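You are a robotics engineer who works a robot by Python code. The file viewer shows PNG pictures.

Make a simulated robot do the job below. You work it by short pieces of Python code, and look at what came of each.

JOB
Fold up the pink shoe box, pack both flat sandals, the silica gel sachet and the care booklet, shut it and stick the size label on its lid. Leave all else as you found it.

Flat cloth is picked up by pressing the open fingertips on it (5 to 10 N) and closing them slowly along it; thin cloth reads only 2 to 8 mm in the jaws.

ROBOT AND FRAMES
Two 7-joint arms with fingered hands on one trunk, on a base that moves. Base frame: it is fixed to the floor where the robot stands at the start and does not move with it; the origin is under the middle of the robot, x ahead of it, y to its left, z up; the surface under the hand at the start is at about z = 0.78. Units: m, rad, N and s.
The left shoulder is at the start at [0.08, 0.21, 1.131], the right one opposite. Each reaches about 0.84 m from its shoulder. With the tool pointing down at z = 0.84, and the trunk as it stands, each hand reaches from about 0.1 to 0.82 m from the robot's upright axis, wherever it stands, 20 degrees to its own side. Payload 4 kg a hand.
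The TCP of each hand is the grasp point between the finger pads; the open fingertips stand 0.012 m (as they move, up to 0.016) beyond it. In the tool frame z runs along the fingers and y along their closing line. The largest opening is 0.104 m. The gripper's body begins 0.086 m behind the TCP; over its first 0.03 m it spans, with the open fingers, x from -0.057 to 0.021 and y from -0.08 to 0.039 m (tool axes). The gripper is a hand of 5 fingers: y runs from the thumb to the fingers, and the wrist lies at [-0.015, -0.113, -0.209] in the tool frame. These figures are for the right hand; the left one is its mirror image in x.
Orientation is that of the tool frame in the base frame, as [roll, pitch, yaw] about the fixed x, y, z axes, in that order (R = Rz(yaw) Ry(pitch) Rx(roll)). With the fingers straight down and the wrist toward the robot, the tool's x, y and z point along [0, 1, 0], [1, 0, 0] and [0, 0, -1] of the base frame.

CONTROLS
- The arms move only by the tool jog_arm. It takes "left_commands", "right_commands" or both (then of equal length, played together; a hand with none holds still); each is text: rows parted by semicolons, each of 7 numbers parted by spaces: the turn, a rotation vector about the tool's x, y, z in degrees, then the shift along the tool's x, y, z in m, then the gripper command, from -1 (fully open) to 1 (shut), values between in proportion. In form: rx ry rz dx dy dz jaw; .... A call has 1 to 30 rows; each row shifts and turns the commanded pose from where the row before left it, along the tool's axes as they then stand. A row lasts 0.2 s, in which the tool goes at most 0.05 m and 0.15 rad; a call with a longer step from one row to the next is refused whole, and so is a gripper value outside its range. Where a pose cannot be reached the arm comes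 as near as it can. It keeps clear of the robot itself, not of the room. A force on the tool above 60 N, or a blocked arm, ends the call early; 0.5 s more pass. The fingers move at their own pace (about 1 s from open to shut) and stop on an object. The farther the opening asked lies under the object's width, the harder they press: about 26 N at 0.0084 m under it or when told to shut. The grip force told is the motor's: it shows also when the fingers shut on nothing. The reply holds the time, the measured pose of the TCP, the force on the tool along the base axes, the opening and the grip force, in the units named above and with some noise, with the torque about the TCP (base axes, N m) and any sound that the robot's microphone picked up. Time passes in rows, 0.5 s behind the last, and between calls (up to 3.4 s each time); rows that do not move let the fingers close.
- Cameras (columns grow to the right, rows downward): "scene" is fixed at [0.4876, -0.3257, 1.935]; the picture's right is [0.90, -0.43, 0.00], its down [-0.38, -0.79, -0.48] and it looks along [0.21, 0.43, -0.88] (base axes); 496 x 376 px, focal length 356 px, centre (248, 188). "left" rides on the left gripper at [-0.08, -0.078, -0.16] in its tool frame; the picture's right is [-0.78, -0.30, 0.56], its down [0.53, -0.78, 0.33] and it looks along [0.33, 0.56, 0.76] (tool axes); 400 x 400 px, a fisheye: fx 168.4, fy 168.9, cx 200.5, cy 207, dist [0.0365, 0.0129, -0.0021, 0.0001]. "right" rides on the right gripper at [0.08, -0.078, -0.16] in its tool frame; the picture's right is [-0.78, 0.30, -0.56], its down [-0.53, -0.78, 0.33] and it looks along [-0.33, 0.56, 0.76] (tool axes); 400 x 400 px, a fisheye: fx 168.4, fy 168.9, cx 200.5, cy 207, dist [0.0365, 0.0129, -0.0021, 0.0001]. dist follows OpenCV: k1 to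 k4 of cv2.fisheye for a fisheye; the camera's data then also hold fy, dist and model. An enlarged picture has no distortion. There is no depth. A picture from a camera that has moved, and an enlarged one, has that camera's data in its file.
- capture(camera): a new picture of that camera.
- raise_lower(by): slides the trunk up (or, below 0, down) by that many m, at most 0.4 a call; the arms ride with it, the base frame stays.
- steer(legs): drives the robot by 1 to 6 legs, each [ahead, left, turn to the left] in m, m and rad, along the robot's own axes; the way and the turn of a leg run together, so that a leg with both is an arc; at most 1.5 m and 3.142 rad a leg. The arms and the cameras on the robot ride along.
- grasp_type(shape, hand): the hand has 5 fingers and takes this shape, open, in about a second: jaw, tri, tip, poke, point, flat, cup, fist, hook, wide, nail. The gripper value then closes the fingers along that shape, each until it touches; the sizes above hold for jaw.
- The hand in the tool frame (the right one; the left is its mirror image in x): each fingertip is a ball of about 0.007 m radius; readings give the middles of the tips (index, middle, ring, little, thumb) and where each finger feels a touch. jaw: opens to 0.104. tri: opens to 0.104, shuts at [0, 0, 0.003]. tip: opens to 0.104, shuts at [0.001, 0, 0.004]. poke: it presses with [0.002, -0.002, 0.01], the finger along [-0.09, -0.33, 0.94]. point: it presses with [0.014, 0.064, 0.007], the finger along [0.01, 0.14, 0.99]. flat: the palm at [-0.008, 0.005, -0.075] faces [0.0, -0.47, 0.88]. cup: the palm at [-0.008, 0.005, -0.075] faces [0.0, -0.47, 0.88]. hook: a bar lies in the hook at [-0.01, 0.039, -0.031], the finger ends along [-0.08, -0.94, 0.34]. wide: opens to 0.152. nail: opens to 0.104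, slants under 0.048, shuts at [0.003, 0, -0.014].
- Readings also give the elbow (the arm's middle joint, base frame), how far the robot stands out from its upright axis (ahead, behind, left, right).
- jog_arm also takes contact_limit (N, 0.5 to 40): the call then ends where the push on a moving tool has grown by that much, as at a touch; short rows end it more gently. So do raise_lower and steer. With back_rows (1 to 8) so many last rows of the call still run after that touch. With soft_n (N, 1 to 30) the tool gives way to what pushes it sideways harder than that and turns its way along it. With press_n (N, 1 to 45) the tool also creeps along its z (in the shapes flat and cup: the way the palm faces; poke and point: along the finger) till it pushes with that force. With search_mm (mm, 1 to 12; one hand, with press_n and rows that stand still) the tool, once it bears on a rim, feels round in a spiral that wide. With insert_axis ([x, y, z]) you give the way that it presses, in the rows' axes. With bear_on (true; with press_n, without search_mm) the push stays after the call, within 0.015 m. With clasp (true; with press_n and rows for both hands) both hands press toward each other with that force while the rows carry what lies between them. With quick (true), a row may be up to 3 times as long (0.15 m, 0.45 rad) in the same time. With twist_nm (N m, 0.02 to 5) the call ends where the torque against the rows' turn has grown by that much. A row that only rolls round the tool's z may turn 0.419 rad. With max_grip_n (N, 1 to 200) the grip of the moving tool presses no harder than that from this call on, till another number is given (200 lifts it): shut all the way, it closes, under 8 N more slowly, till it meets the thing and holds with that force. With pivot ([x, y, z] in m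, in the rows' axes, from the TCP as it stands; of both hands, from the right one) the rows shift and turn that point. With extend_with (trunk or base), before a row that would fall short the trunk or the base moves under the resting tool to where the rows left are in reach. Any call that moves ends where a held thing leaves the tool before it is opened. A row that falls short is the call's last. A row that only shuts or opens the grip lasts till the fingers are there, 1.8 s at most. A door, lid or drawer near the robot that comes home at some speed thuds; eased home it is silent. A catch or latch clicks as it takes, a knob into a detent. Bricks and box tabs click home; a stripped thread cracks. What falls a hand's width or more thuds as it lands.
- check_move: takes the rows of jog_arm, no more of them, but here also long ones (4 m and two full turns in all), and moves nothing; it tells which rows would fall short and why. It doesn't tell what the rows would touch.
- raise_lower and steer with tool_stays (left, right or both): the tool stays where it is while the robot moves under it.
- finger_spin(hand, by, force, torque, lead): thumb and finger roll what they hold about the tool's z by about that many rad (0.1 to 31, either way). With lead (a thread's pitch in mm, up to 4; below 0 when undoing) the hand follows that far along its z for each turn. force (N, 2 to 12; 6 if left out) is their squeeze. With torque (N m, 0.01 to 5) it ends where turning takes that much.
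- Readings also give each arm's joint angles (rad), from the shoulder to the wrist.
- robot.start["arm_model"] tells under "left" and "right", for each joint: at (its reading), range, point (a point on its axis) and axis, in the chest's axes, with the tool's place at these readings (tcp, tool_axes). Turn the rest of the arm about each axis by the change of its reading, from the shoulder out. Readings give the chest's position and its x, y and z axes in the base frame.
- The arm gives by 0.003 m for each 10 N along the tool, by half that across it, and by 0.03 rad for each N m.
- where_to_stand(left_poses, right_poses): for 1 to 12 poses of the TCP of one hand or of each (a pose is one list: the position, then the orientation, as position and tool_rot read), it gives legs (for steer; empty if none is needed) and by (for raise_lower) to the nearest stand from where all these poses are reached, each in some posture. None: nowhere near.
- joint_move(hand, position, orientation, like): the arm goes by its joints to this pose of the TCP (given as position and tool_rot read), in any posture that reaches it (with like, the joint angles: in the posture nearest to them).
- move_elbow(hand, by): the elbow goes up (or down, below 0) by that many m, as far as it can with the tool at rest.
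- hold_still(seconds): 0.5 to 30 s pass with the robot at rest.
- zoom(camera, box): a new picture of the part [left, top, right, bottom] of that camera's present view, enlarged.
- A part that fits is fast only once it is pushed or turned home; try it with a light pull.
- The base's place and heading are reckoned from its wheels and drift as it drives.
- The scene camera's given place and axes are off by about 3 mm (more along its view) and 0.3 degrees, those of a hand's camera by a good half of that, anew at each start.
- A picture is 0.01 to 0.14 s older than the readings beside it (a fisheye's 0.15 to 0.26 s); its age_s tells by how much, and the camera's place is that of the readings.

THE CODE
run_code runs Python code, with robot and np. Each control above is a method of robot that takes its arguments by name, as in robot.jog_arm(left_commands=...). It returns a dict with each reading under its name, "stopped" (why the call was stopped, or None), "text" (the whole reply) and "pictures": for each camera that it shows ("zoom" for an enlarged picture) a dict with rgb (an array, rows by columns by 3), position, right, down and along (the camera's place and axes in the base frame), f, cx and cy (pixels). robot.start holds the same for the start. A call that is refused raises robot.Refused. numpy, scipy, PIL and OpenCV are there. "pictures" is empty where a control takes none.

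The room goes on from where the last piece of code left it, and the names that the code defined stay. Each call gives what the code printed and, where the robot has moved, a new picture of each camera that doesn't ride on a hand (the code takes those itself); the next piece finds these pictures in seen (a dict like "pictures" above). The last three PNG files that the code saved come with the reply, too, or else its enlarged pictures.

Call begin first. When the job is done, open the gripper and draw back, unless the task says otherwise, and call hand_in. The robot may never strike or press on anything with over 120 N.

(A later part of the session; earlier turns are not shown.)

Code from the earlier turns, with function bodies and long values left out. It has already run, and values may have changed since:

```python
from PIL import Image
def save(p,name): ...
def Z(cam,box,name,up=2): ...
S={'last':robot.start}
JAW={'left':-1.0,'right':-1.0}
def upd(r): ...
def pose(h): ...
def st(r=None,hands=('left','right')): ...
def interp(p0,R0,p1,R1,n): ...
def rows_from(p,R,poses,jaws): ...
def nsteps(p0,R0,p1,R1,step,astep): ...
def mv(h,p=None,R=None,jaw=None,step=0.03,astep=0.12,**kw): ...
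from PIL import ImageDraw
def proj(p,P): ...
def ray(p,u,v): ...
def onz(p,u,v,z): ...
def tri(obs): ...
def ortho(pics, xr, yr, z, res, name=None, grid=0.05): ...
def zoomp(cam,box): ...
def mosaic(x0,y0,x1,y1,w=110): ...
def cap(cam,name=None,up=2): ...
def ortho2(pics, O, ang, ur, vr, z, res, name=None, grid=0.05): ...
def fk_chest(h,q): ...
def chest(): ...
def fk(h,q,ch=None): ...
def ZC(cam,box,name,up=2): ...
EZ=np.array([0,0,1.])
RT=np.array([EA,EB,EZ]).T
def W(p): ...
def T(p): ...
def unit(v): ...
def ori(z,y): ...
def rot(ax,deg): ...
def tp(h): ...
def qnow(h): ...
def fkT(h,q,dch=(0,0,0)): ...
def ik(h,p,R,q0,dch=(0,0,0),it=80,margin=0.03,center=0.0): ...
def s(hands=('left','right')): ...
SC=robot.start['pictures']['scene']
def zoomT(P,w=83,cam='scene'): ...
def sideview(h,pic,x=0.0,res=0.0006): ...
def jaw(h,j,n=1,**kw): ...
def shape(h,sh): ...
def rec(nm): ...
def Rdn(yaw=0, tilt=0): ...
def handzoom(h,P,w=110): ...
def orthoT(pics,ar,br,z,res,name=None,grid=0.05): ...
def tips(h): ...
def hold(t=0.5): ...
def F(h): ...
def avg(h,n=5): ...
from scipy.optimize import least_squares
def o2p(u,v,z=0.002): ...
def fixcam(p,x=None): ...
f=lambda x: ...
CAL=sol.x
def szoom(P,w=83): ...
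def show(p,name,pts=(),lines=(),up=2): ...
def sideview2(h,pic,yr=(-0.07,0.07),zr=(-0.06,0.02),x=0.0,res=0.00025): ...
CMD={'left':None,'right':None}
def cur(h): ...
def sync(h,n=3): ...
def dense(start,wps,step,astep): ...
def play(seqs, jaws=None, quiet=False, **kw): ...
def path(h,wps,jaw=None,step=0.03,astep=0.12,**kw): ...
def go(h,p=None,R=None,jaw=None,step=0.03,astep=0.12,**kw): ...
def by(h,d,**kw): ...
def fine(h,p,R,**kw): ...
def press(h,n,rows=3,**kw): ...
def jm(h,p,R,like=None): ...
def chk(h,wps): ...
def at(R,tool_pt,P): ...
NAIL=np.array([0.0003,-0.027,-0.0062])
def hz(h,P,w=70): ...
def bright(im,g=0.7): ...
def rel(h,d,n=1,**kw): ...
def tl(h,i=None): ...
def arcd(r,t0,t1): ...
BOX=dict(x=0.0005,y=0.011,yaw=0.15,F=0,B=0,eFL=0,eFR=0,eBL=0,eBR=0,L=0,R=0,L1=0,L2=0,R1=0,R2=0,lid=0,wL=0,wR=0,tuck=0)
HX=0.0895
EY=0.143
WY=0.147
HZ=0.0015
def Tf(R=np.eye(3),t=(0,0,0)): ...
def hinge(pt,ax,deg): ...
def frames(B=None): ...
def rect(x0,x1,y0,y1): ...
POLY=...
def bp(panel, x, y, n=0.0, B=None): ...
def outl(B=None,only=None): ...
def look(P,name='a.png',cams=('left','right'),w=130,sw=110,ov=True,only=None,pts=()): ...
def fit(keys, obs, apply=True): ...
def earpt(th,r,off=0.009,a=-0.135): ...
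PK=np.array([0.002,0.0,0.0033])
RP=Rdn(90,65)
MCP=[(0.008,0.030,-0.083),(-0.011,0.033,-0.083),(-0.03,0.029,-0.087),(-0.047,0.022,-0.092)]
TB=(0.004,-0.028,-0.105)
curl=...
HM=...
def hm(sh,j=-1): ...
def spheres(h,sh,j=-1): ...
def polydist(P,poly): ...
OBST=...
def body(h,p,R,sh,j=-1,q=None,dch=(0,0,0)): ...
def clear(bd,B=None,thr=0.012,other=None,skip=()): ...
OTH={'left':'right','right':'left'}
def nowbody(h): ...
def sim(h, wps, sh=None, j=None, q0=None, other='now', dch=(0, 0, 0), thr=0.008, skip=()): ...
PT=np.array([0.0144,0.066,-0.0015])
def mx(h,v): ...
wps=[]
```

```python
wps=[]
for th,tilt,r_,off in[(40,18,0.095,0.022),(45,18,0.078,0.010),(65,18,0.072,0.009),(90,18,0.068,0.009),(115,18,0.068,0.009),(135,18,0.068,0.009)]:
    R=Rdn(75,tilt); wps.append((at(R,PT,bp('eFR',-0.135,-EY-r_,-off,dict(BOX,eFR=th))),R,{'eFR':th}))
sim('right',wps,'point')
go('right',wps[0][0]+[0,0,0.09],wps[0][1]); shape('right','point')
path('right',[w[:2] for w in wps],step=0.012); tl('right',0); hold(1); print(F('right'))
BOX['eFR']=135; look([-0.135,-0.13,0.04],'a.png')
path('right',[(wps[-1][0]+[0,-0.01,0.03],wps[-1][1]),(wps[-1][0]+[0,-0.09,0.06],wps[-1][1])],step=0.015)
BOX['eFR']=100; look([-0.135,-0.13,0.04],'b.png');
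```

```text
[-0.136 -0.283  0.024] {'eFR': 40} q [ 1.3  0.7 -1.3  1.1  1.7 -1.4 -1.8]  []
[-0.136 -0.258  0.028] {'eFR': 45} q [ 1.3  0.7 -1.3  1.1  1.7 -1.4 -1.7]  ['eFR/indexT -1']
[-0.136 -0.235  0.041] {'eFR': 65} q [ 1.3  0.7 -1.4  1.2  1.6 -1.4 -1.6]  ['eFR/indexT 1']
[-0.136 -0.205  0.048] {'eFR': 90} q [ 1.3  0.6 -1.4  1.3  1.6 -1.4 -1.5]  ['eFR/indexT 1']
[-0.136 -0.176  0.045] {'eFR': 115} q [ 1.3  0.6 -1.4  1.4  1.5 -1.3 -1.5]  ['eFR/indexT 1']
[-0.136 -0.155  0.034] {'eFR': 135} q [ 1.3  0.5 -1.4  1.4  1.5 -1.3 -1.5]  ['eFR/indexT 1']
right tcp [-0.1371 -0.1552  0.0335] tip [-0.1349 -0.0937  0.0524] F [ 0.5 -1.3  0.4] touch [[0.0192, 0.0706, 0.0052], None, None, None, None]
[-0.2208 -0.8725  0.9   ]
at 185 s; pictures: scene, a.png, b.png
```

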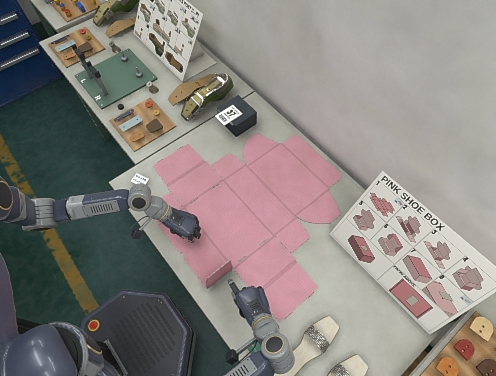

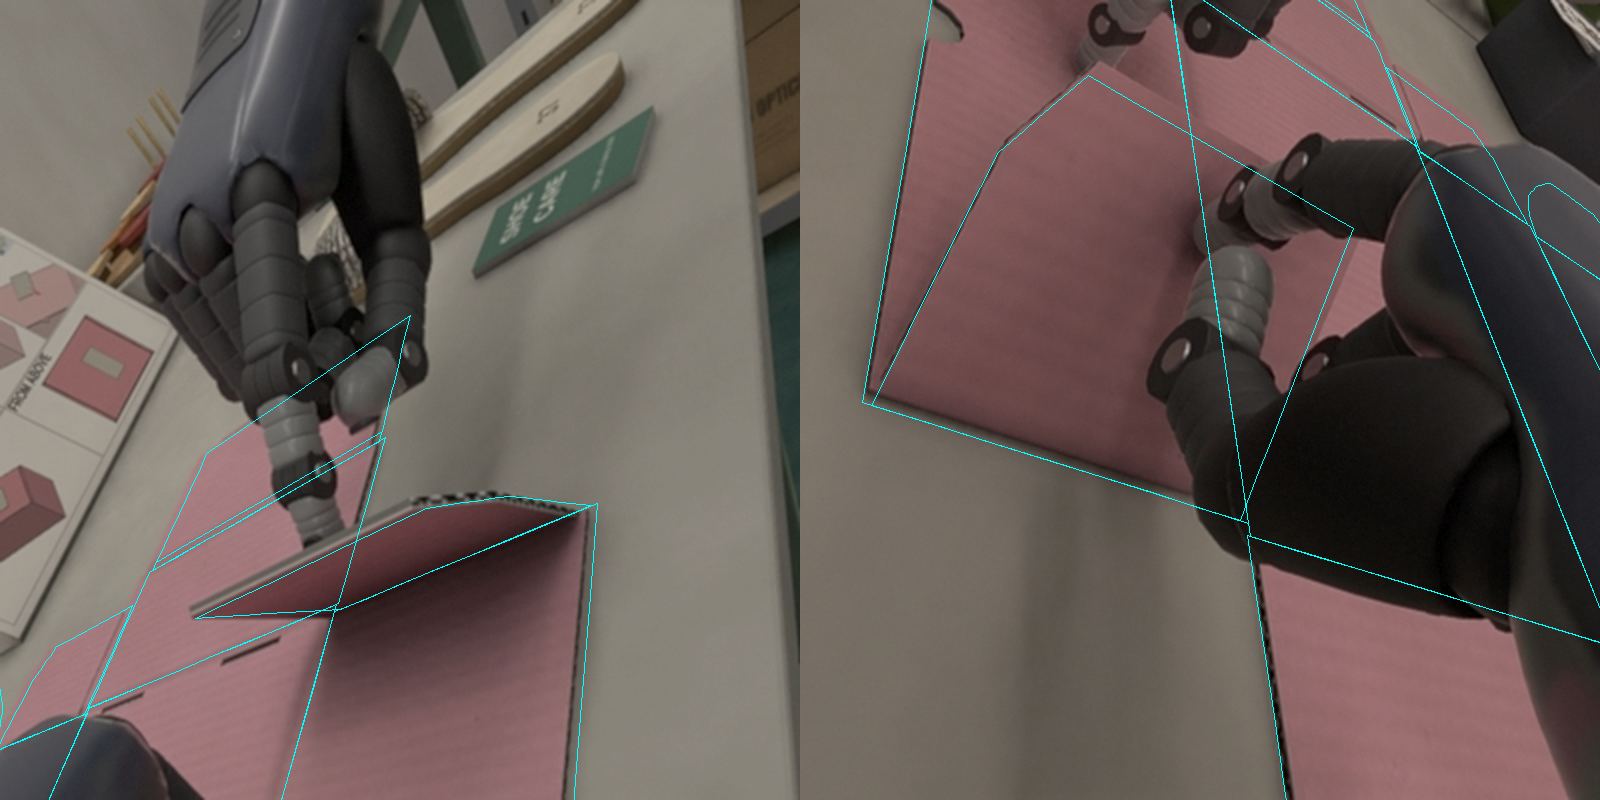

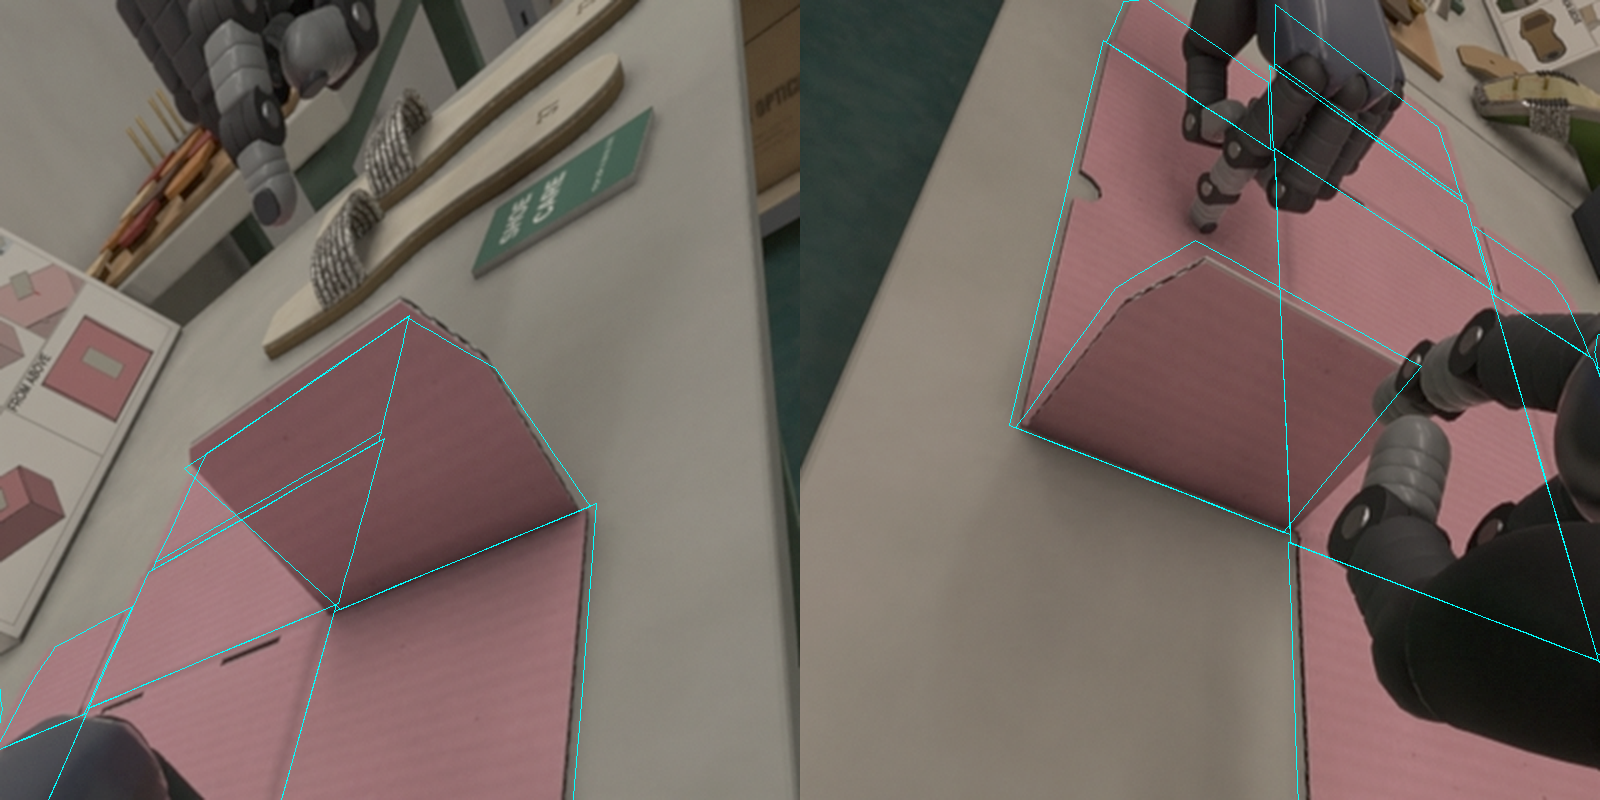

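```python
fit(['eFR'],[('right','eFR',-0.179,-0.228,1207,259),('left','eFR',-0.179,-0.228,403,298)])
go('right',[-0.36,-0.25,0.12],Rdn(60,20))
p2=cap('right','a.png')
```

```text
{'eFR': np.float64(94.3438)} resid [-11.  -4.   7.  -2.]
  !! right off by [ 0.0292  0.0027 -0.0046] 0.041 F [0.5 0.9 0.3]
at 187 s; pictures: scene, a.png
```

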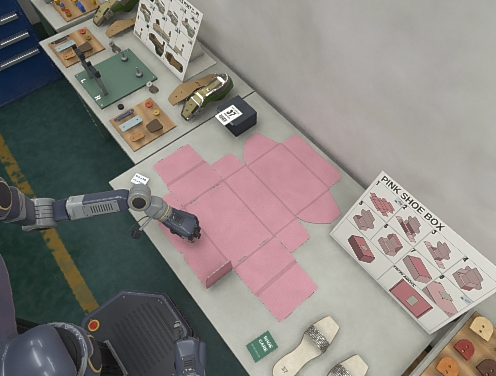

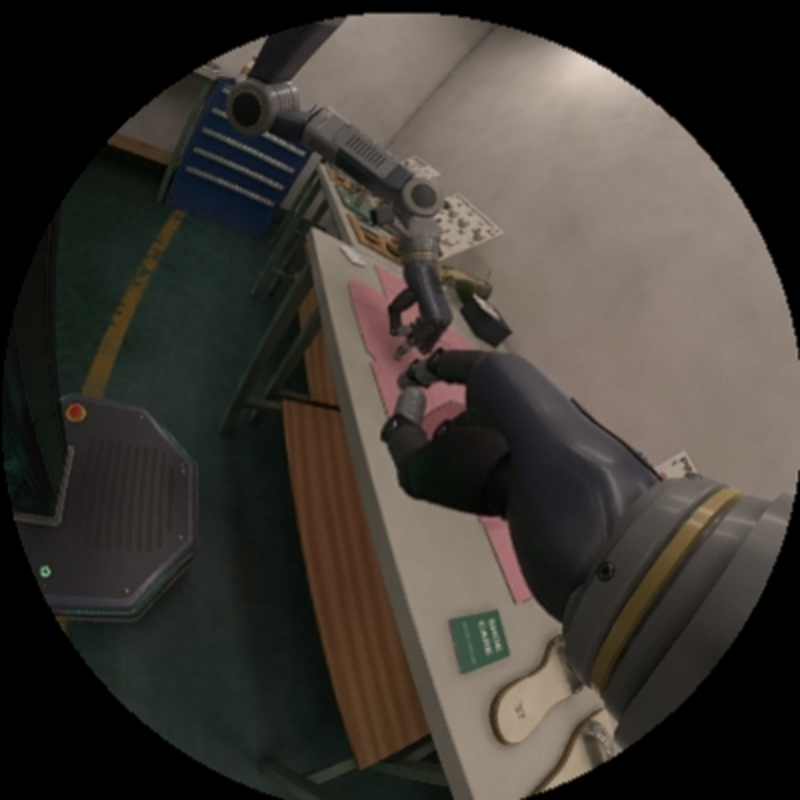

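```python
for a,b in[((360,768),(333,410)),((283,400),(48,300))]:
    X,res=tri([(p2,a[0]/2,a[1]/2),(pr0 if 'pr0' in dir() else p2,b[0]/2,b[1]/2)]) if False else (None,None)
    for zz in(0.15,0.2,0.25,0.3,0.35): print(zz,T(onz(p2,a[0]/2,a[1]/2,zz)))
for zz in(0.15,0.2,0.25): print('base front',zz,T(onz(p2,197/2,500/2,zz)))
print('leg',T(onz(p2,225/2,430/2,0)),T(onz(p2,265/2,765/2,0)))
print(S['last']['stands out'],T(S['last']['chest position']))
```

```text
0.15 [-0.0091 -0.6931 -0.63  ]
0.2 [-0.0349 -0.6719 -0.58  ]
0.25 [-0.0607 -0.6506 -0.53  ]
0.3 [-0.0865 -0.6294 -0.48  ]
0.35 [-0.1124 -0.6081 -0.43  ]
0.15 [-0.0104  0.4776 -0.63  ]
0.2 [-0.0361  0.4317 -0.58  ]
0.25 [-0.0619  0.3858 -0.53  ]
0.3 [-0.0876  0.3399 -0.48  ]
0.35 [-0.1134  0.294  -0.43  ]
base front 0.15 [-0.3091  0.0625 -0.63  ]
base front 0.2 [-0.3177  0.0404 -0.58  ]
base front 0.25 [-0.3264  0.0183 -0.53  ]
leg [-0.1869  0.4098 -0.78  ] [-0.1996 -0.6465 -0.78  ]
[0.491, 0.27, 0.377, 0.555] [-0.5715  0.0103  0.4702]
at 187 s; pictures: none, as the robot has not moved
```

```python
def holdat(h,a,b,yaw,tilt=10,n=12,zs=0.10):
    R=Rdn(yaw,tilt); P=at(R,mx(h,PK),[a,b,0.018])
    if S['last'][h+'_shape']!='poke': shape(h,'poke')
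    path(h,[(P+[0,0,zs],R),(P+[0,0,0.01],R)]); go(h,P,R,step=0.005); r=press(h,n,rows=4,bear_on=True)
    if F(h)[2]<0.6*n: press(h,n,rows=5,bear_on=True)
    tl(h,0)
def up(h,z=0.1,**kw):
    CMD[h]=None; p,R=tp(h); return path(h,[(p+[0,0,0.01],R),(p+[0,0,z],R)],**kw)
def scoop_ready(h,panel,x,y,din,yaw=None,tilt=7,gap=0.008,zs=0.08):
    din=unit(din); yaw=np.degrees(np.arctan2(din[1],din[0])) if yaw is None else yaw
    R=Rdn(yaw,tilt); E=bp(panel,x,y); E[2]=0; P=at(R,mx(h,NAIL),E-din*gap)
    if S['last'][h+'_shape']!='nail': shape(h,'nail')
    path(h,[(P+[0,0,zs],R),(P+[0,0,0.012],R)],jaw=0.1); fine(h,P+[0,0,0.003],R)
    for k in range(3):
        press(h,3,rows=5)
        if F(h)[2]>1.8: break
    tl(h,4)
def scoop_in(h,din,fn=7,nmax=9):
    din=unit(din)
    for k in range(nmax):
        rel(h,din*(0.003 if -F(h)@din<3 else 0.0015),2,press_n=3)
        if -F(h)@din>fn-1.5: hold(0.5)
        if -F(h)@din>fn-1.0: break
    print('in',k,end=' '); tl(h,4); return -F(h)@din>fn-2
def scoop_arc(h,din,r,ths,fn=7,th0=0):
    din=unit(din); th=th0
    for t1 in ths:
        d,z=arcd(r,th,t1); t=np.radians(th); rad=-din*np.cos(t)+EZ*np.sin(t); fr=F(h)@rad if th>0 else fn
        t=np.radians(t1); rad1=-din*np.cos(t)+EZ*np.sin(t)
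        rel(h,din*d+EZ*z+rad1*np.clip((fr-fn)*0.0003,-0.0012,0.0012),3 if t1-th<8 else 4); th=t1
        print(t1,'Frad %.1f Ftan %.1f'%(F(h)@rad1,F(h)@(din*np.sin(t)+EZ*np.cos(t))),'tip',tips(h)[4],(S['last'].get(h+'_touch') or [None]*5)[4])
        if not S['last'].get(h+'_touch'): print('lost'); return False
    return True
up('left',0.12)
go('left',[-0.14,0.2,0.13],Rdn(-90,7))
go('right',[-0.25,-0.15,0.16],Rdn(50,10))
holdat('right',-0.13,0.0,50)
scoop_ready('left','eFL',-0.135,0.228,[0,-1,0])
ok=scoop_in('left',[0,-1,0])
if ok: scoop_arc('left',[0,-1,0],0.085,[4,10,20,30,40,50,60,70])
BOX['eFL']=70; look([-0.135,0.17,0.04]);
```

```text
!! left off by [ 0.0007 -0.0042 -0.0086] 0.012 F [ 0.1 -0.1  1. ]
right tcp [-0.1286 -0.0039  0.0141] tip [-0.1296 -0.0016  0.0111] F [ 0.3  0.3 10.9] touch [[0.0048, 0.0047, 0.011], None, None, None, None]
left tcp [-0.1353  0.2179 -0.0031] tip [-0.1361  0.251   0.008 ] F [0.2 0.6 4.2] touch [None, None, None, None, [0.0038, -0.0338, -0.0072]]
in 3 left tcp [-0.1361  0.2133 -0.0006] tip [-0.1371  0.2452  0.0107] F [-0.9  8.   1.7] touch [None, None, None, None, [0.0006, -0.0281, -0.0066]]
4 Frad 5.5 Ftan -1.1 tip [-0.1358  0.2441  0.0123] [0.0033, -0.0258, -0.0059]
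10 Frad 6.5 Ftan -1.4 tip [-0.1363  0.2433  0.0218] [0.0025, -0.0255, -0.0048]
20 Frad 6.9 Ftan -0.7 tip [-0.1367  0.2406  0.0365] [0.0028, -0.0265, -0.0055]
30 Frad 8.6 Ftan -1.2 tip [-0.1365  0.2325  0.0507] [0.0023, -0.0247, -0.0068]
40 Frad 6.8 Ftan -2.4 tip [-0.137   0.2238  0.0637] [0.0032, -0.0264, -0.0056]
50 Frad 7.6 Ftan -0.5 tip [-0.1363  0.2127  0.0745] [0.0011, -0.0274, -0.0064]
60 Frad 5.6 Ftan -0.5 tip [-0.1352  0.2025  0.0826] [0.0019, -0.0254, -0.0075]
70 Frad 5.7 Ftan -0.1 tip [-0.1358  0.1871  0.0891] [0.003, -0.0264, -0.0058]
at 220 s; pictures: scene, a.png
```

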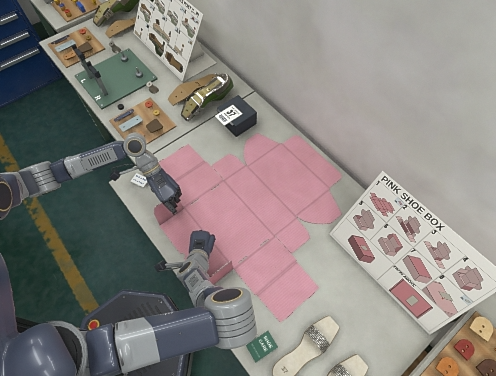

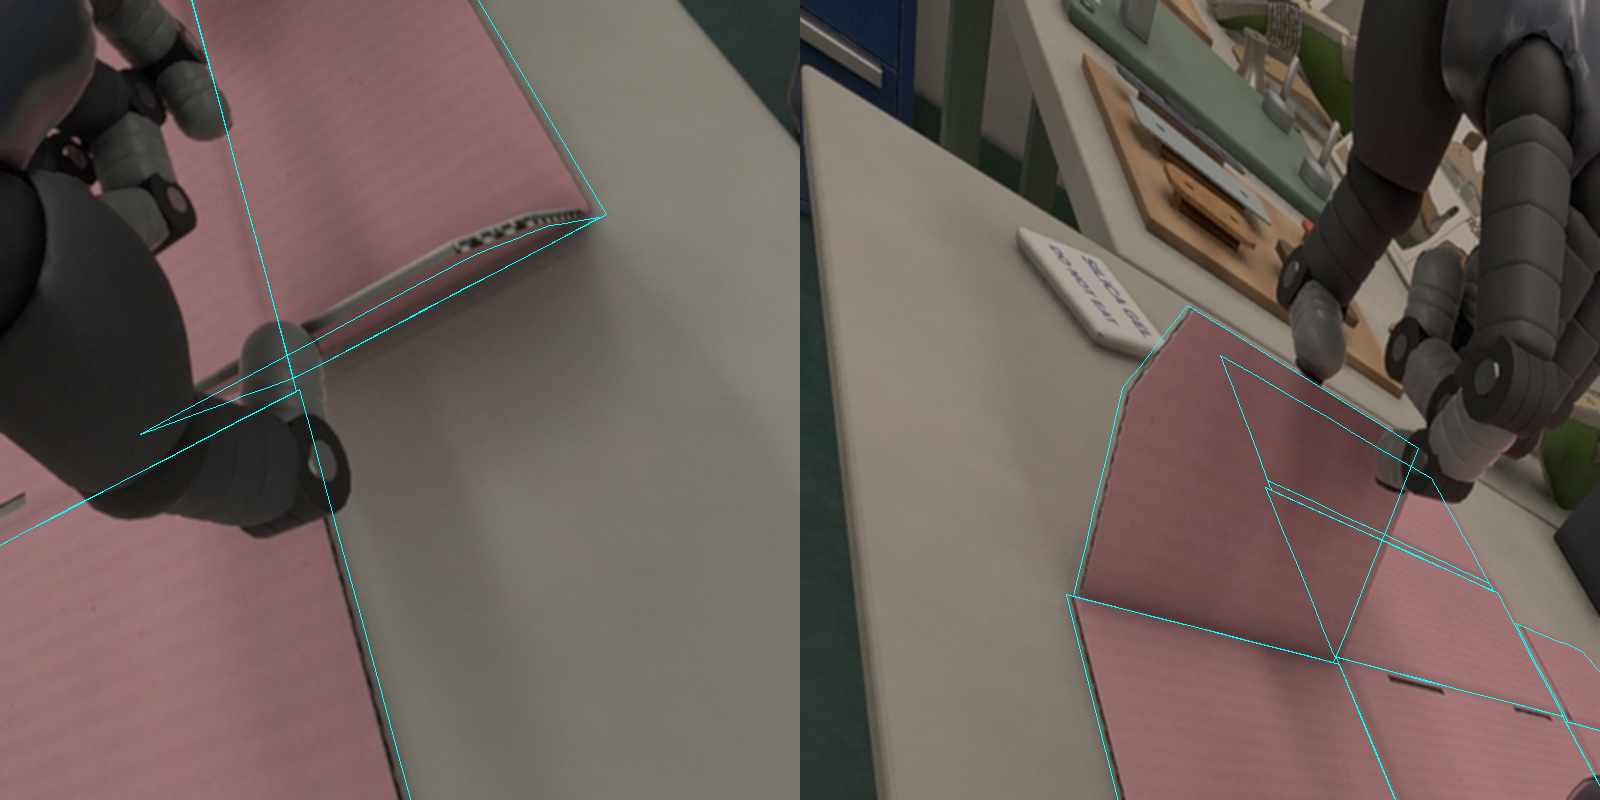

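```python
def scoop_out(h,din):
    din=unit(din); rel(h,-din*0.02+EZ*0.008,4); rel(h,-din*0.03+EZ*0.015,3)
def earpush_wps(h,key,x,sg,yaw,tilt=18,end=135,start=40):
    wps=[]
    for th,r_,off in[(start,0.095,0.022),(start+5,0.078,0.010),(65,0.072,0.009),(90,0.068,0.009),(115,0.068,0.009),(end,0.068,0.009)]:
        R=Rdn(yaw,tilt); wps.append((at(R,mx(h,PT),bp(key,x,sg*(EY+r_),-off,dict(BOX,**{key:th}))),R,{key:th}))
    return wps
def earpush(h,wps,dout):
    go(h,wps[0][0]+[0,0,0.09],wps[0][1]); shape(h,'point')
    path(h,[w[:2] for w in wps],step=0.012); tl(h,0)
    dout=np.array(dout,float)
    path(h,[(wps[-1][0]+dout*0.01+[0,0,0.03],wps[-1][1]),(wps[-1][0]+dout*0.09+[0,0,0.07],wps[-1][1])],step=0.015)
scoop_out('left',[0,-1,0]); BOX['eFL']=40
wps=earpush_wps('left','eFL',-0.135,1,-75); sim('left',wps,'point')
earpush('left',wps,[0,1,0]); BOX['eFL']=94
look([-0.135,0.13,0.04]);
```

```text
[-0.137  0.304  0.024] {'eFL': 40} q [ 1.3  0.7 -1.2  1.   1.6 -1.5 -1.8]  []
[-0.137  0.28   0.028] {'eFL': 45} q [ 1.3  0.6 -1.2  1.1  1.6 -1.4 -1.7]  ['eFL/indexT -1']
[-0.137  0.256  0.041] {'eFL': 65} q [ 1.3  0.6 -1.3  1.2  1.6 -1.4 -1.6]  ['eFL/indexT 1']
[-0.137  0.227  0.048] {'eFL': 90} q [ 1.3  0.6 -1.3  1.3  1.5 -1.4 -1.5]  ['eFL/indexT 0']
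[-0.137  0.197  0.045] {'eFL': 115} q [ 1.3  0.5 -1.3  1.3  1.5 -1.4 -1.5]  ['eFL/indexT 1']
[-0.137  0.176  0.034] {'eFL': 135} q [ 1.2  0.5 -1.3  1.3  1.4 -1.3 -1.5]  ['eFL/indexT 0']
left tcp [-0.1382  0.1775  0.0323] tip [-0.1364  0.1172  0.0516] F [0.  0.4 0.8] touch [[-0.0191, 0.0684, 0.0048], None, None, None, None]
at 234 s; pictures: scene, a.png
```

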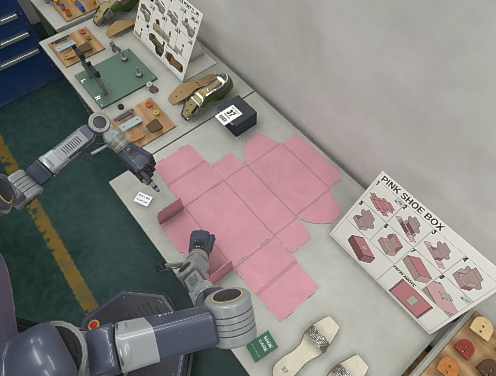

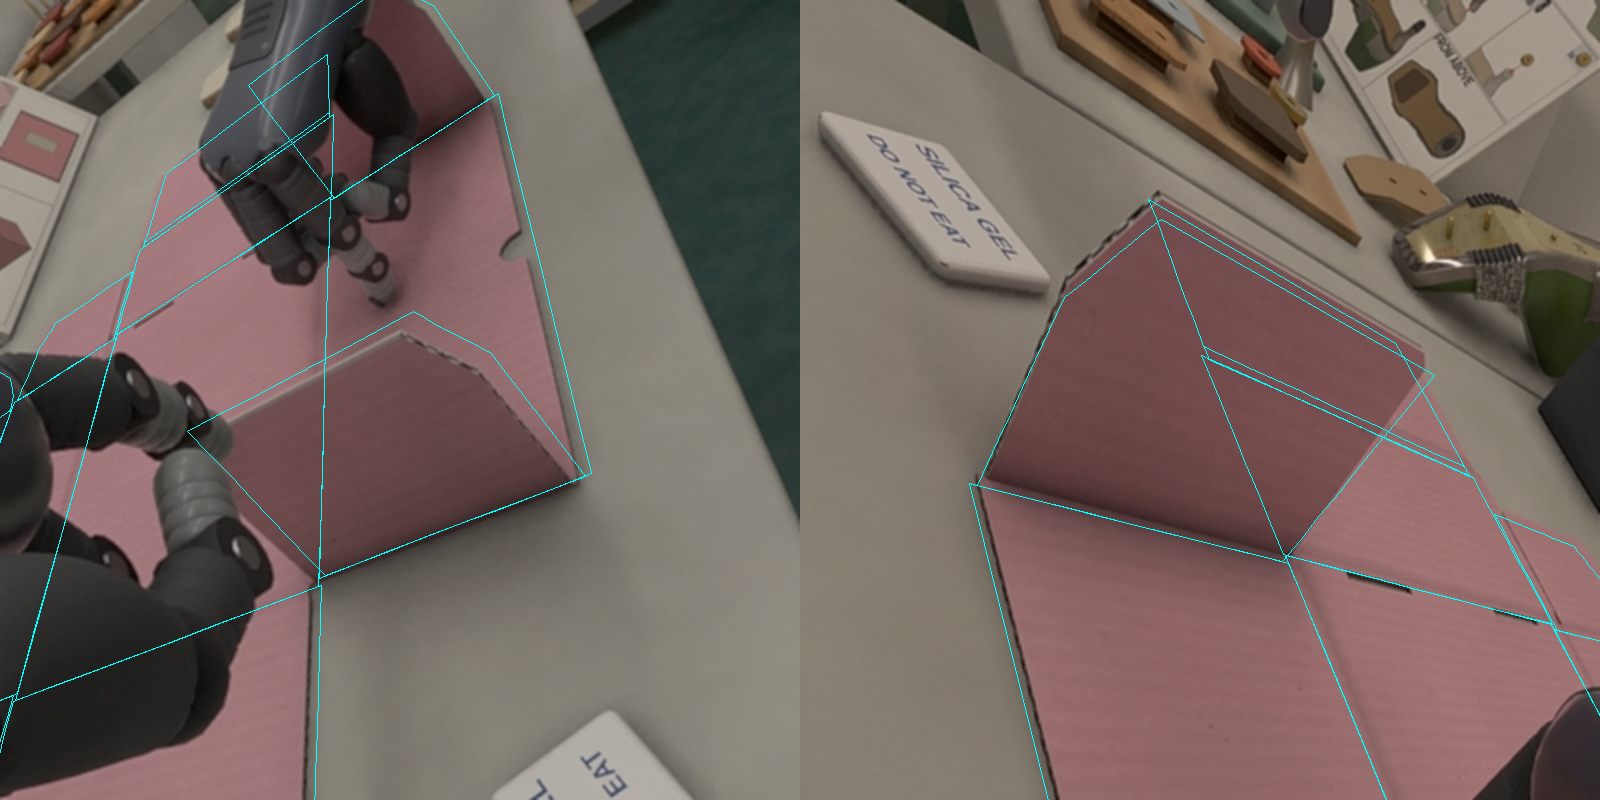

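```python
up('right',0.15); go('right',[-0.22,-0.33,0.2],Rdn(30,10)); go('left',[-0.16,0.33,0.2],Rdn(-40,10))
def top(ar=(-0.26,0.26),br=(-0.42,0.42),z=0.003,res=0.0007,name='a.png',ov=True,w=110):
    cs=np.array([[a,b,z] for a in ar for b in br]); uv=proj(fixcam(SC),W(cs))
    x0,y0=np.clip(uv.min(0),0,[496-w,376-w*0.76]); x1,y1=np.clip(uv.max(0),[x0+w,y0+w*0.76],[496,376])
    M=[fixcam(m) for m in mosaic(x0,y0,x1,y1,w)]
    orthoT(M,ar,br,z,res,name)
    if ov:
        im=Image.open(name); d=ImageDraw.Draw(im); c=T(M[0]['position'])
        for L in outl():
            L=c+(L-c)*((z-c[2])/(L[:,2]-c[2]))[:,None]; d.line([((br[1]-p[1])/res,(ar[1]-p[0])/res) for p in L],fill=(0,255,255))
        im.save(name)
    S['top']=(ar,br,z,res,T(M[0]['position'])); return M
def fittop(keys,obs,apply=True):
    ar,br,z,res,c=S['top']; sc={'x':0.001,'y':0.001}
    def pj(P): L=c+(P-c)*(z-c[2])/(P[2]-c[2]); return np.array([(br[1]-L[1])/res,(ar[1]-L[0])/res])
    def f(v):
        B=dict(BOX); B.update({k:BOX[k]+x*sc.get(k,1) for k,x in zip(keys,v)})
        return np.r_[np.concatenate([pj(bp(pn,x,y,0.0015 if pn=='base' else 0,B))-[U,V] for pn,x,y,U,V in obs]),0.01*np.array(v)]
    sol=least_squares(f,np.zeros(len(keys))); res_={k:round(float(BOX[k]+x*sc.get(k,1)),4) for k,x in zip(keys,sol.x)}
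    print(res_,'resid',sol.fun[:-len(keys)].round(0))
    if apply: BOX.update(res_)
M=top()
```

```text
!! right off by [-0.0015 -0.0006 -0.0057] 0.012 F [ 0.   0.4 -0.3]
  !! right off by [ 0.086   0.3055 -0.0411] 0.325 F [0.6 0.  0.3]
  !! left off by [ 0.      0.0015 -0.0054] 0.004 F [ 0.5 -0.4 -0.5]
at 239 s; pictures: scene, a.png
```

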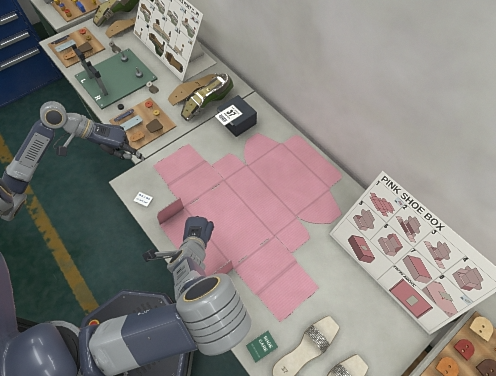

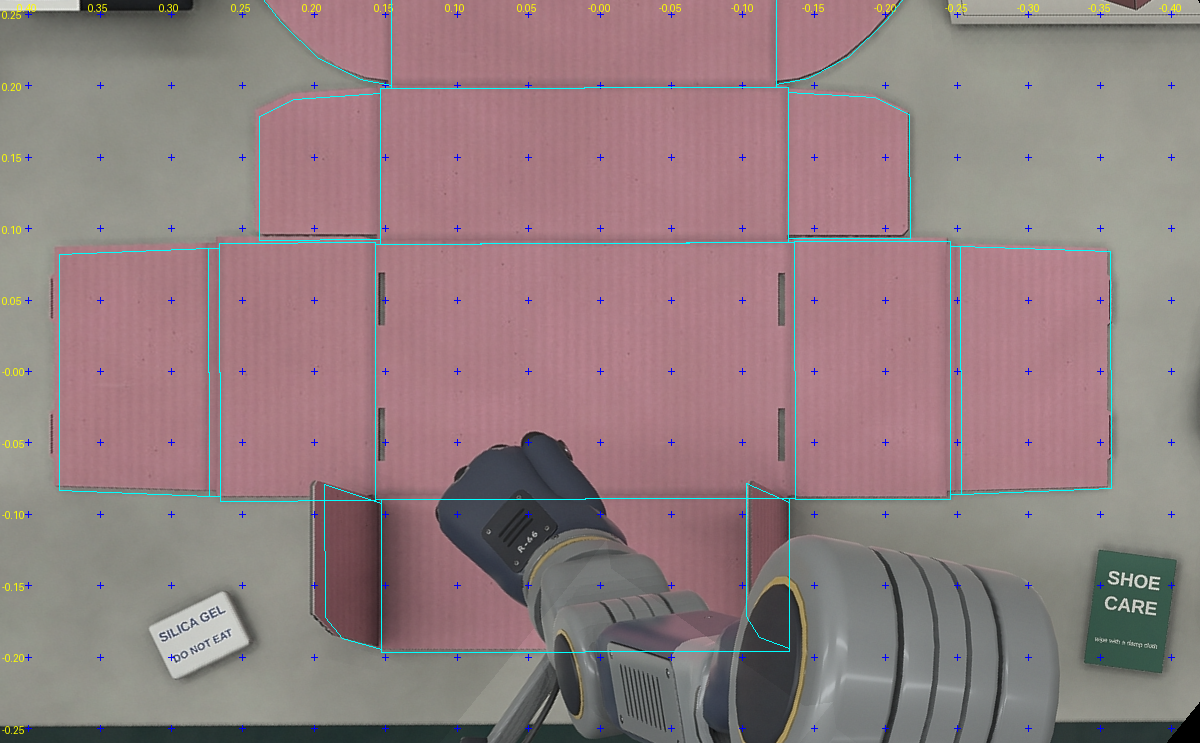

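```python
s(); print(T(S['last']['right_elbow']),T(S['last']['left_elbow'])); print(S['last']['text'][-600:])
print(chk('right',[([-0.2,-0.2,0.2],Rdn(40,10))]))
```

```text
t 238.5 stopped: None {}
  left p [-0.16    0.3315  0.1946] z [ 0.13 -0.11 -0.98] y [ 0.76 -0.63  0.17] F [ 0.5 -0.4 -0.5] gap 0.0 gf 0.1 q [ 1.62  0.64 -1.14  1.87  1.28 -1.5  -0.77] {}
  right p [-0.134  -0.0246  0.1585] z [ 0.11  0.13 -0.99] y [0.65 0.74 0.17] F [-0.5 -0.8  0.4] gap 0.0 gf 0.1 q [ 0.4   1.93 -2.48  1.96  2.84  0.38 -0.81] {}
[-0.2428 -0.3168  0.5909] [-0.5217  0.3956  0.2254]
e: poke
right_fingertips: [[0.0007, -0.0009, 0.0034], [-0.009, -0.0031, -0.0465], [-0.0245, -0.0058, -0.0549], [-0.0375, -0.0093, -0.0613], [0.0054, -0.0033, -0.0409]]
right_joint angles: [0.403, 1.932, -2.484, 1.957, 2.84, 0.377, -0.812]
right_elbow: [0.4798, -0.2167, 1.3709]
left joints allow a turn about the tool's z of: [2.793, -1.92]
trunk travel left (down, up): [-0.627, 0.213]
robot x, y, heading: [0.0747, 0.021, 0.253]
stands out: [0.491, 0.27, 0.479, 0.398]
chest position: [0.0835, 0.022, 1.2518]
chest axes: [[0.9683, 0.2497, -0.002], [-0.2497, 0.9683, -0.0006], [0.0018, 0.0011, 1.0]]
right hand would fall short: row 1 (row 1: the arm would meet the robot's body; short by 0.191 m and 0.14 rad; another posture of the arm reaches the last pose; with extend_with the robot looks for a place from which the rows are in reach)
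at 239 s; pictures: scene
```

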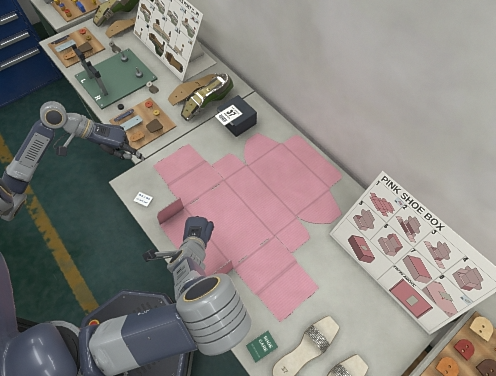

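```python
r=upd(robot.move_elbow(hand='right',by=-0.3)); CMD['right']=None; s(['right']); print(T(r['right_elbow']), r['text'].split('\n')[-1])
_play=play
class Short(Exception): pass
def play(seqs,jaws=None,quiet=False,check=True,**kw):
    if check:
        n=len(next(iter(seqs.values()))); idx=list(range(n)) if n<=30 else sorted(set(np.linspace(0,n-1,30).round().astype(int)))
        t=robot.check_move(**{h+'_commands':';'.join(rows_from(*cur(h),[ps[i] for i in idx],[JAW[h]]*len(idx))) for h,ps in seqs.items()})['text']
        if 'fall short' in t: raise Short(t.split('\n')[0][:400])
    return _play(seqs,jaws,quiet,**kw)
```

```text
t 239.0 stopped: None {}
  right p [-0.134  -0.0246  0.1586] z [ 0.11  0.13 -0.99] y [0.65 0.74 0.17] F [ 0.6  0.8 -0.1] gap 0.0 gf 0.1 q [ 0.4   1.93 -2.48  1.96  2.84  0.38 -0.81] {}
[-0.2428 -0.3168  0.5909] chest axes: [[0.9683, 0.2498, -0.0021], [-0.2498, 0.9683, -0.0006], [0.0019, 0.0011, 1.0]]
at 239 s; pictures: scene
```

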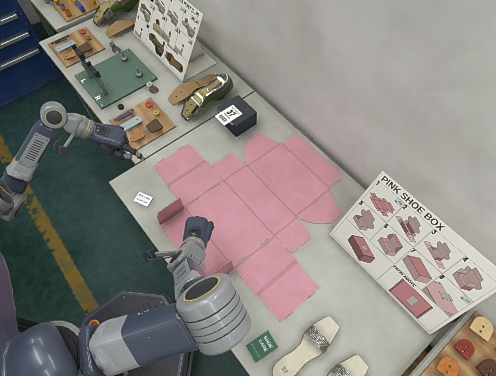

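```python
p,R=tp('right')
for d in([0.05,0,0.1],[0.08,0,0.06],[0.1,0.0,0.12]): print(d,chk('right',[(p+d,R)]))
q0=qnow('right'); pt=np.array([-0.1,-0.1,0.28]); qg,e1,e2=ik('right',pt,Rdn(40,10),[0.9,0.9,-1.3,1.6,1.2,-1.3,-0.3],center=0.05); print(qg,e1,e2)
for t in np.linspace(0,1,7):
    q=q0+(qg-q0)*t; pp,RR_,pts,_=fkT('right',q); bd=body('right',pp,RR_,'poke',-1,q); print(pp,(bd[0][:,2]-bd[1]).min().round(3))
```

```text
[0.05, 0, 0.1] right hand would fall short: row 1 (row 1: the arm would meet the robot's body; short by 0.112 m and 0.0 rad; another posture of the arm reaches the last pose; with extend_with the robot looks for a place from which the rows are in reach)
[0.08, 0, 0.06] right hand would fall short: row 1 (row 1: the arm would meet the robot's body; short by 0.1 m and 0.0 rad; another posture of the arm reaches the last pose; with extend_with the robot looks for a place from which the rows are in reach)
[0.1, 0.0, 0.12] right hand would fall short: row 1 (row 1: the arm would meet the robot's body; short by 0.157 m and 0.0 rad; another posture of the arm reaches the last pose; with extend_with the robot looks for a place from which the rows are in reach)
[ 0.9562  1.0604 -1.2372  2.0165  1.0592 -1.2505  0.1734] 2.3508778431924328e-06 7.592267317955443e-06
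[-0.134  -0.0255  0.1598] 0.15
[-0.2074  0.0421  0.1804] 0.171
[-0.2521  0.0691  0.212 ] 0.203
[-0.2572  0.0671  0.236 ] 0.227
[-0.2226  0.0429  0.2512] 0.242
[-0.1609 -0.0094  0.2651] 0.255
[-0.1  -0.1   0.28] 0.264
at 239 s; pictures: scene
```

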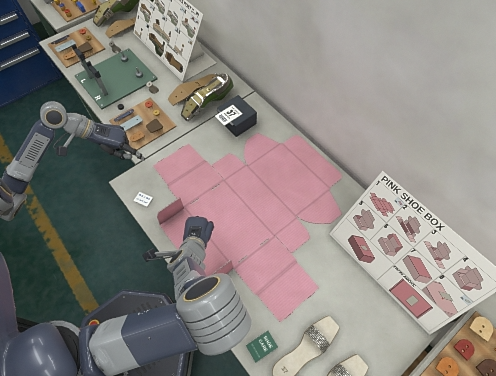

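```python
try:
    r=jm('right',pt,Rdn(40,10),qg); s(['right'])
except robot.Refused as e: print('refused',e)
```

```text
t 242.5 stopped: None {}
  right p [-0.1006 -0.0992  0.2798] z [ 0.13  0.11 -0.98] y [0.76 0.63 0.17] F [-0.3  0.4 -0.2] gap 0.0 gf 0.1 q [ 0.95  1.04 -1.22  2.02  1.05 -1.27  0.17] {}
at 242 s; pictures: scene
```

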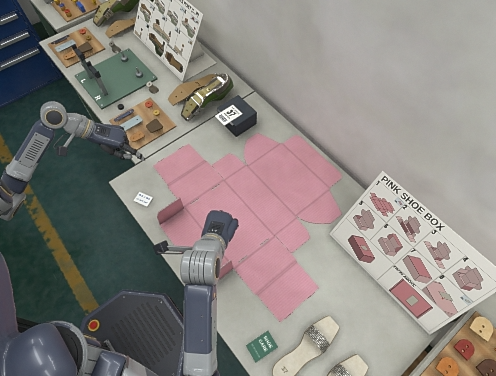

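```python
BOX.update(x=0.002,y=0.0125,yaw=-0.05,eFL=89,eFR=93)
OBST['sachet']=([-0.215,0.245,0],[-0.155,0.315,0.01]); OBST['booklet']=([-0.21,-0.405,0],[-0.125,-0.338,0.005])
RL=Rdn(-60,0); PL=at(RL,mx('left',PK),[0.045,0.05,0.011])
ql=sim('left',[(PL+[0,0,0.15],RL),(PL,RL,{'F':0}),(PL,RL,{'F':30}),(PL,RL,{'F':55}),(PL,RL,{'F':90})],'poke',other=None,thr=0.03)
lb=body('left',PL,RL,'poke',-1,ql)
RR=Rdn(0,7)
wps=[(at(RR,NAIL,bp('F',-0.197,-0.05,0,dict(BOX,F=th))),RR,{'F':th}) for th in(0,30,55,80)]
sim('right',wps,'nail',0.1,other=lb)
```

```text
[0.047 0.051 0.164]  q [ 0.3  1.1 -1.1  1.   1.3 -1.1 -0.6]  []
[0.047 0.051 0.014] {'F': 0} q [ 0.2  0.9 -1.   0.6  1.3 -0.9 -0.9]  ['base/indexT 1', 'table/indexT 4']
[0.047 0.051 0.014] {'F': 30} q [ 0.2  0.9 -1.   0.6  1.3 -0.9 -0.9]  ['base/indexT 1', 'table/indexT 4']
[0.047 0.051 0.014] {'F': 55} q [ 0.2  0.9 -1.   0.6  1.3 -0.9 -0.9]  ['base/indexT 1', 'table/indexT 4']
[0.047 0.051 0.014] {'F': 90} q [ 0.2  0.9 -1.   0.6  1.3 -0.9 -0.9]  ['base/indexT 1', 'table/indexT 4']
[-0.167 -0.038 -0.001] {'F': 0} q [ 1.1  0.4 -2.1  1.7 -0.4 -1.2  1.3]  ['F/thumbT -0', 'table/thumbT 1']
[-0.153 -0.038  0.052] {'F': 30} q [ 1.   0.4 -1.9  1.8 -0.3 -1.3  1.1]  ['F/thumbT -0']
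[-0.122 -0.038  0.087] {'F': 55} q [ 0.8  0.3 -1.5  1.8 -0.3 -1.3  0.9]  ['F/thumbT -0']
[-0.079 -0.038  0.105] {'F': 80} q [ 0.5  0.4 -1.3  1.7 -0.1 -1.3  0.8]  ['F/thumbT -0']
at 242 s; pictures: none, as the robot has not moved
```

```python
go('right',[-0.15,-0.22,0.2],Rdn(40,10))
r=upd(robot.steer(legs=[[0.10,0,0]])); CMD.update(left=None,right=None); print(r['robot x, y, heading'],r['stopped'],T(r['chest position'])); s()
go('right',[-0.02,-0.2,0.14],Rdn(40,10)); hold(0.5)
HR=[hz('right',[a,b,0],100) for a,b in[(0,-0.14),(0,0.14),(0.15,0),(-0.15,0),(0,0),(0.15,0.15)]]
orthoT(HR,(-0.22,0.22),(-0.27,0.27),0.003,0.0005,'a.png')
go('right',[-0.15,-0.36,0.2],Rdn(40,10))
M=top((-0.22,0.22),(-0.27,0.27),res=0.0005,name='b.png')
```

```text
[0.1759, 0.0438, 0.25] None [-0.4691  0.0134  0.472 ]
t 246.1 stopped: None {}
  left p [-0.061   0.3323  0.1958] z [ 0.13 -0.11 -0.98] y [ 0.75 -0.63  0.18] F [0.3 0.8 0.6] gap 0.0 gf 0.0 q [ 1.62  0.65 -1.15  1.87  1.3  -1.49 -0.78] {}
  right p [-0.0506 -0.2191  0.2   ] z [ 0.13  0.12 -0.98] y [0.76 0.63 0.17] F [-0.2 -0.1 -0.5] gap 0.0 gf 0.0 q [ 1.6   0.78 -1.46  2.04  1.21 -1.22 -0.44] {}
at 250 s; pictures: scene, a.png, b.png
```

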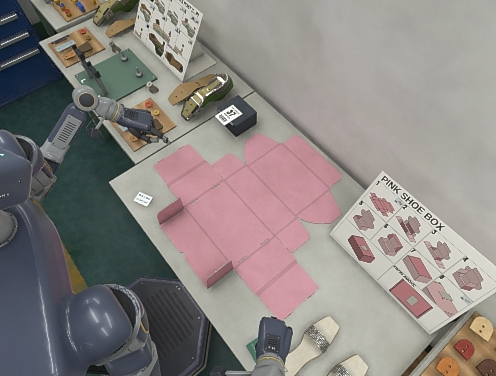

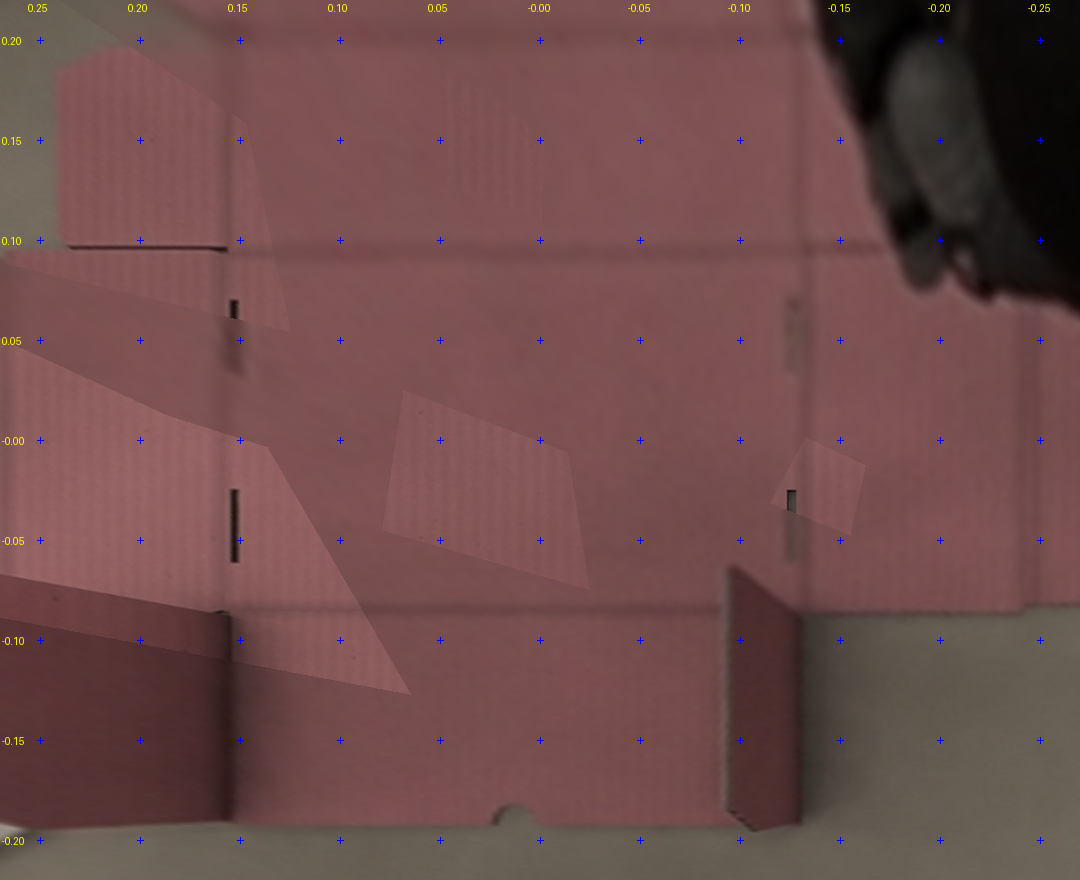

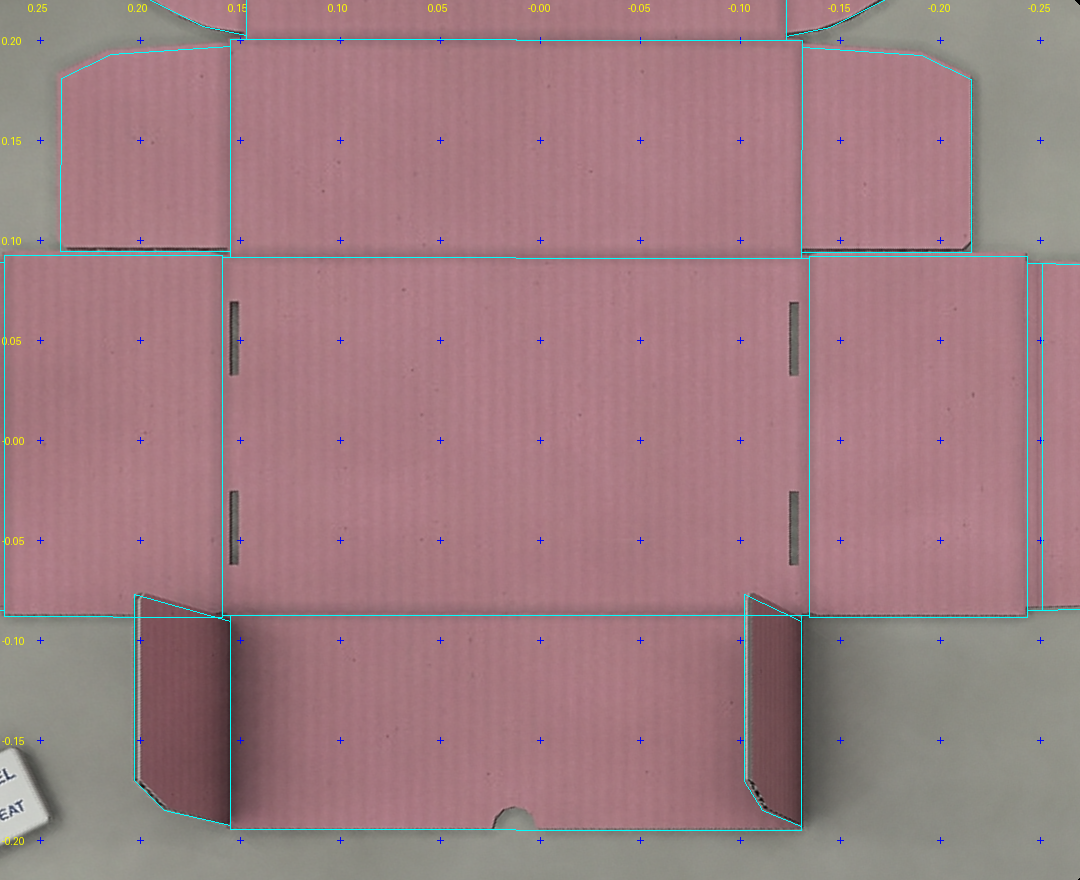

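```python
CAL[:3]+=RT@np.array([0.001,0.0007,0]); BOX.update(x=0.0032,y=0.0133,yaw=0)
RL=Rdn(-60,0); PL=at(RL,mx('left',PK),[0.04,0.06,0.011])
ql=sim('left',[(PL+[0,0,0.15],RL),(PL,RL,{'F':55})],'poke',other=None,thr=0.03)
RR=Rdn(10,7)
wps=[([-0.17,-0.2,0.2],Rdn(25,7))]+[(at(RR,NAIL,bp('F',-0.197,-0.05,0,dict(BOX,F=th))),RR,{'F':th}) for th in(0,30,55,80)]
sim('right',wps,'nail',0.1,other=body('left',PL,RL,'poke',-1,ql))
print(chk('right',[w[:2] for w in wps]))
go('left',[0.02,0.2,0.2],RL); holdat('left',0.04,0.06,-60,0,n=15,zs=0.14)
```

```text
[0.042 0.061 0.164]  q [ 0.6  0.9 -1.2  1.5  1.1 -1.2 -0.3]  []
[0.042 0.061 0.014] {'F': 55} q [ 0.6  0.7 -1.3  1.2  1.  -0.9 -0.6]  ['base/indexT 1', 'table/indexT 4']
[-0.17 -0.2   0.2 ]  q [ 0.8 -0.2 -0.2  2.5  0.6 -1.8 -0.8]  []
[-0.167 -0.032 -0.001] {'F': 0} q [ 0.7 -0.8 -0.7  1.9 -0.3 -0.5 -0.3]  ['F/thumbT -0', 'table/thumbT 1']
[-0.152 -0.032  0.052] {'F': 30} q [ 0.6 -0.8 -0.8  2.  -0.4 -0.6 -0.2]  ['F/thumbT -0']
[-0.121 -0.032  0.087] {'F': 55} q [ 0.7 -0.7 -0.9  2.1 -0.4 -0.9 -0.1]  ['F/thumbT -0']
[-0.078 -0.032  0.105] {'F': 80} q [ 0.9 -0.5 -1.2  2.  -0.4 -1.  -0.1]  ['F/thumbT -0']
right hand would fall short: row 2, 3, 4, 5 (row 2: the arm would meet the robot's body; short by 0.105 m and 0.105 rad; another posture of the arm reaches the last pose; with extend_with the robot looks for a place from which the rows are in reach)
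left tcp [0.0419 0.0647 0.0119] tip [0.0391 0.0656 0.0096] F [ 0.8 -4.3 14.4] touch [[-0.0061, 0.0045, 0.0102], None, None, None, None]
at 259 s; pictures: scene
```

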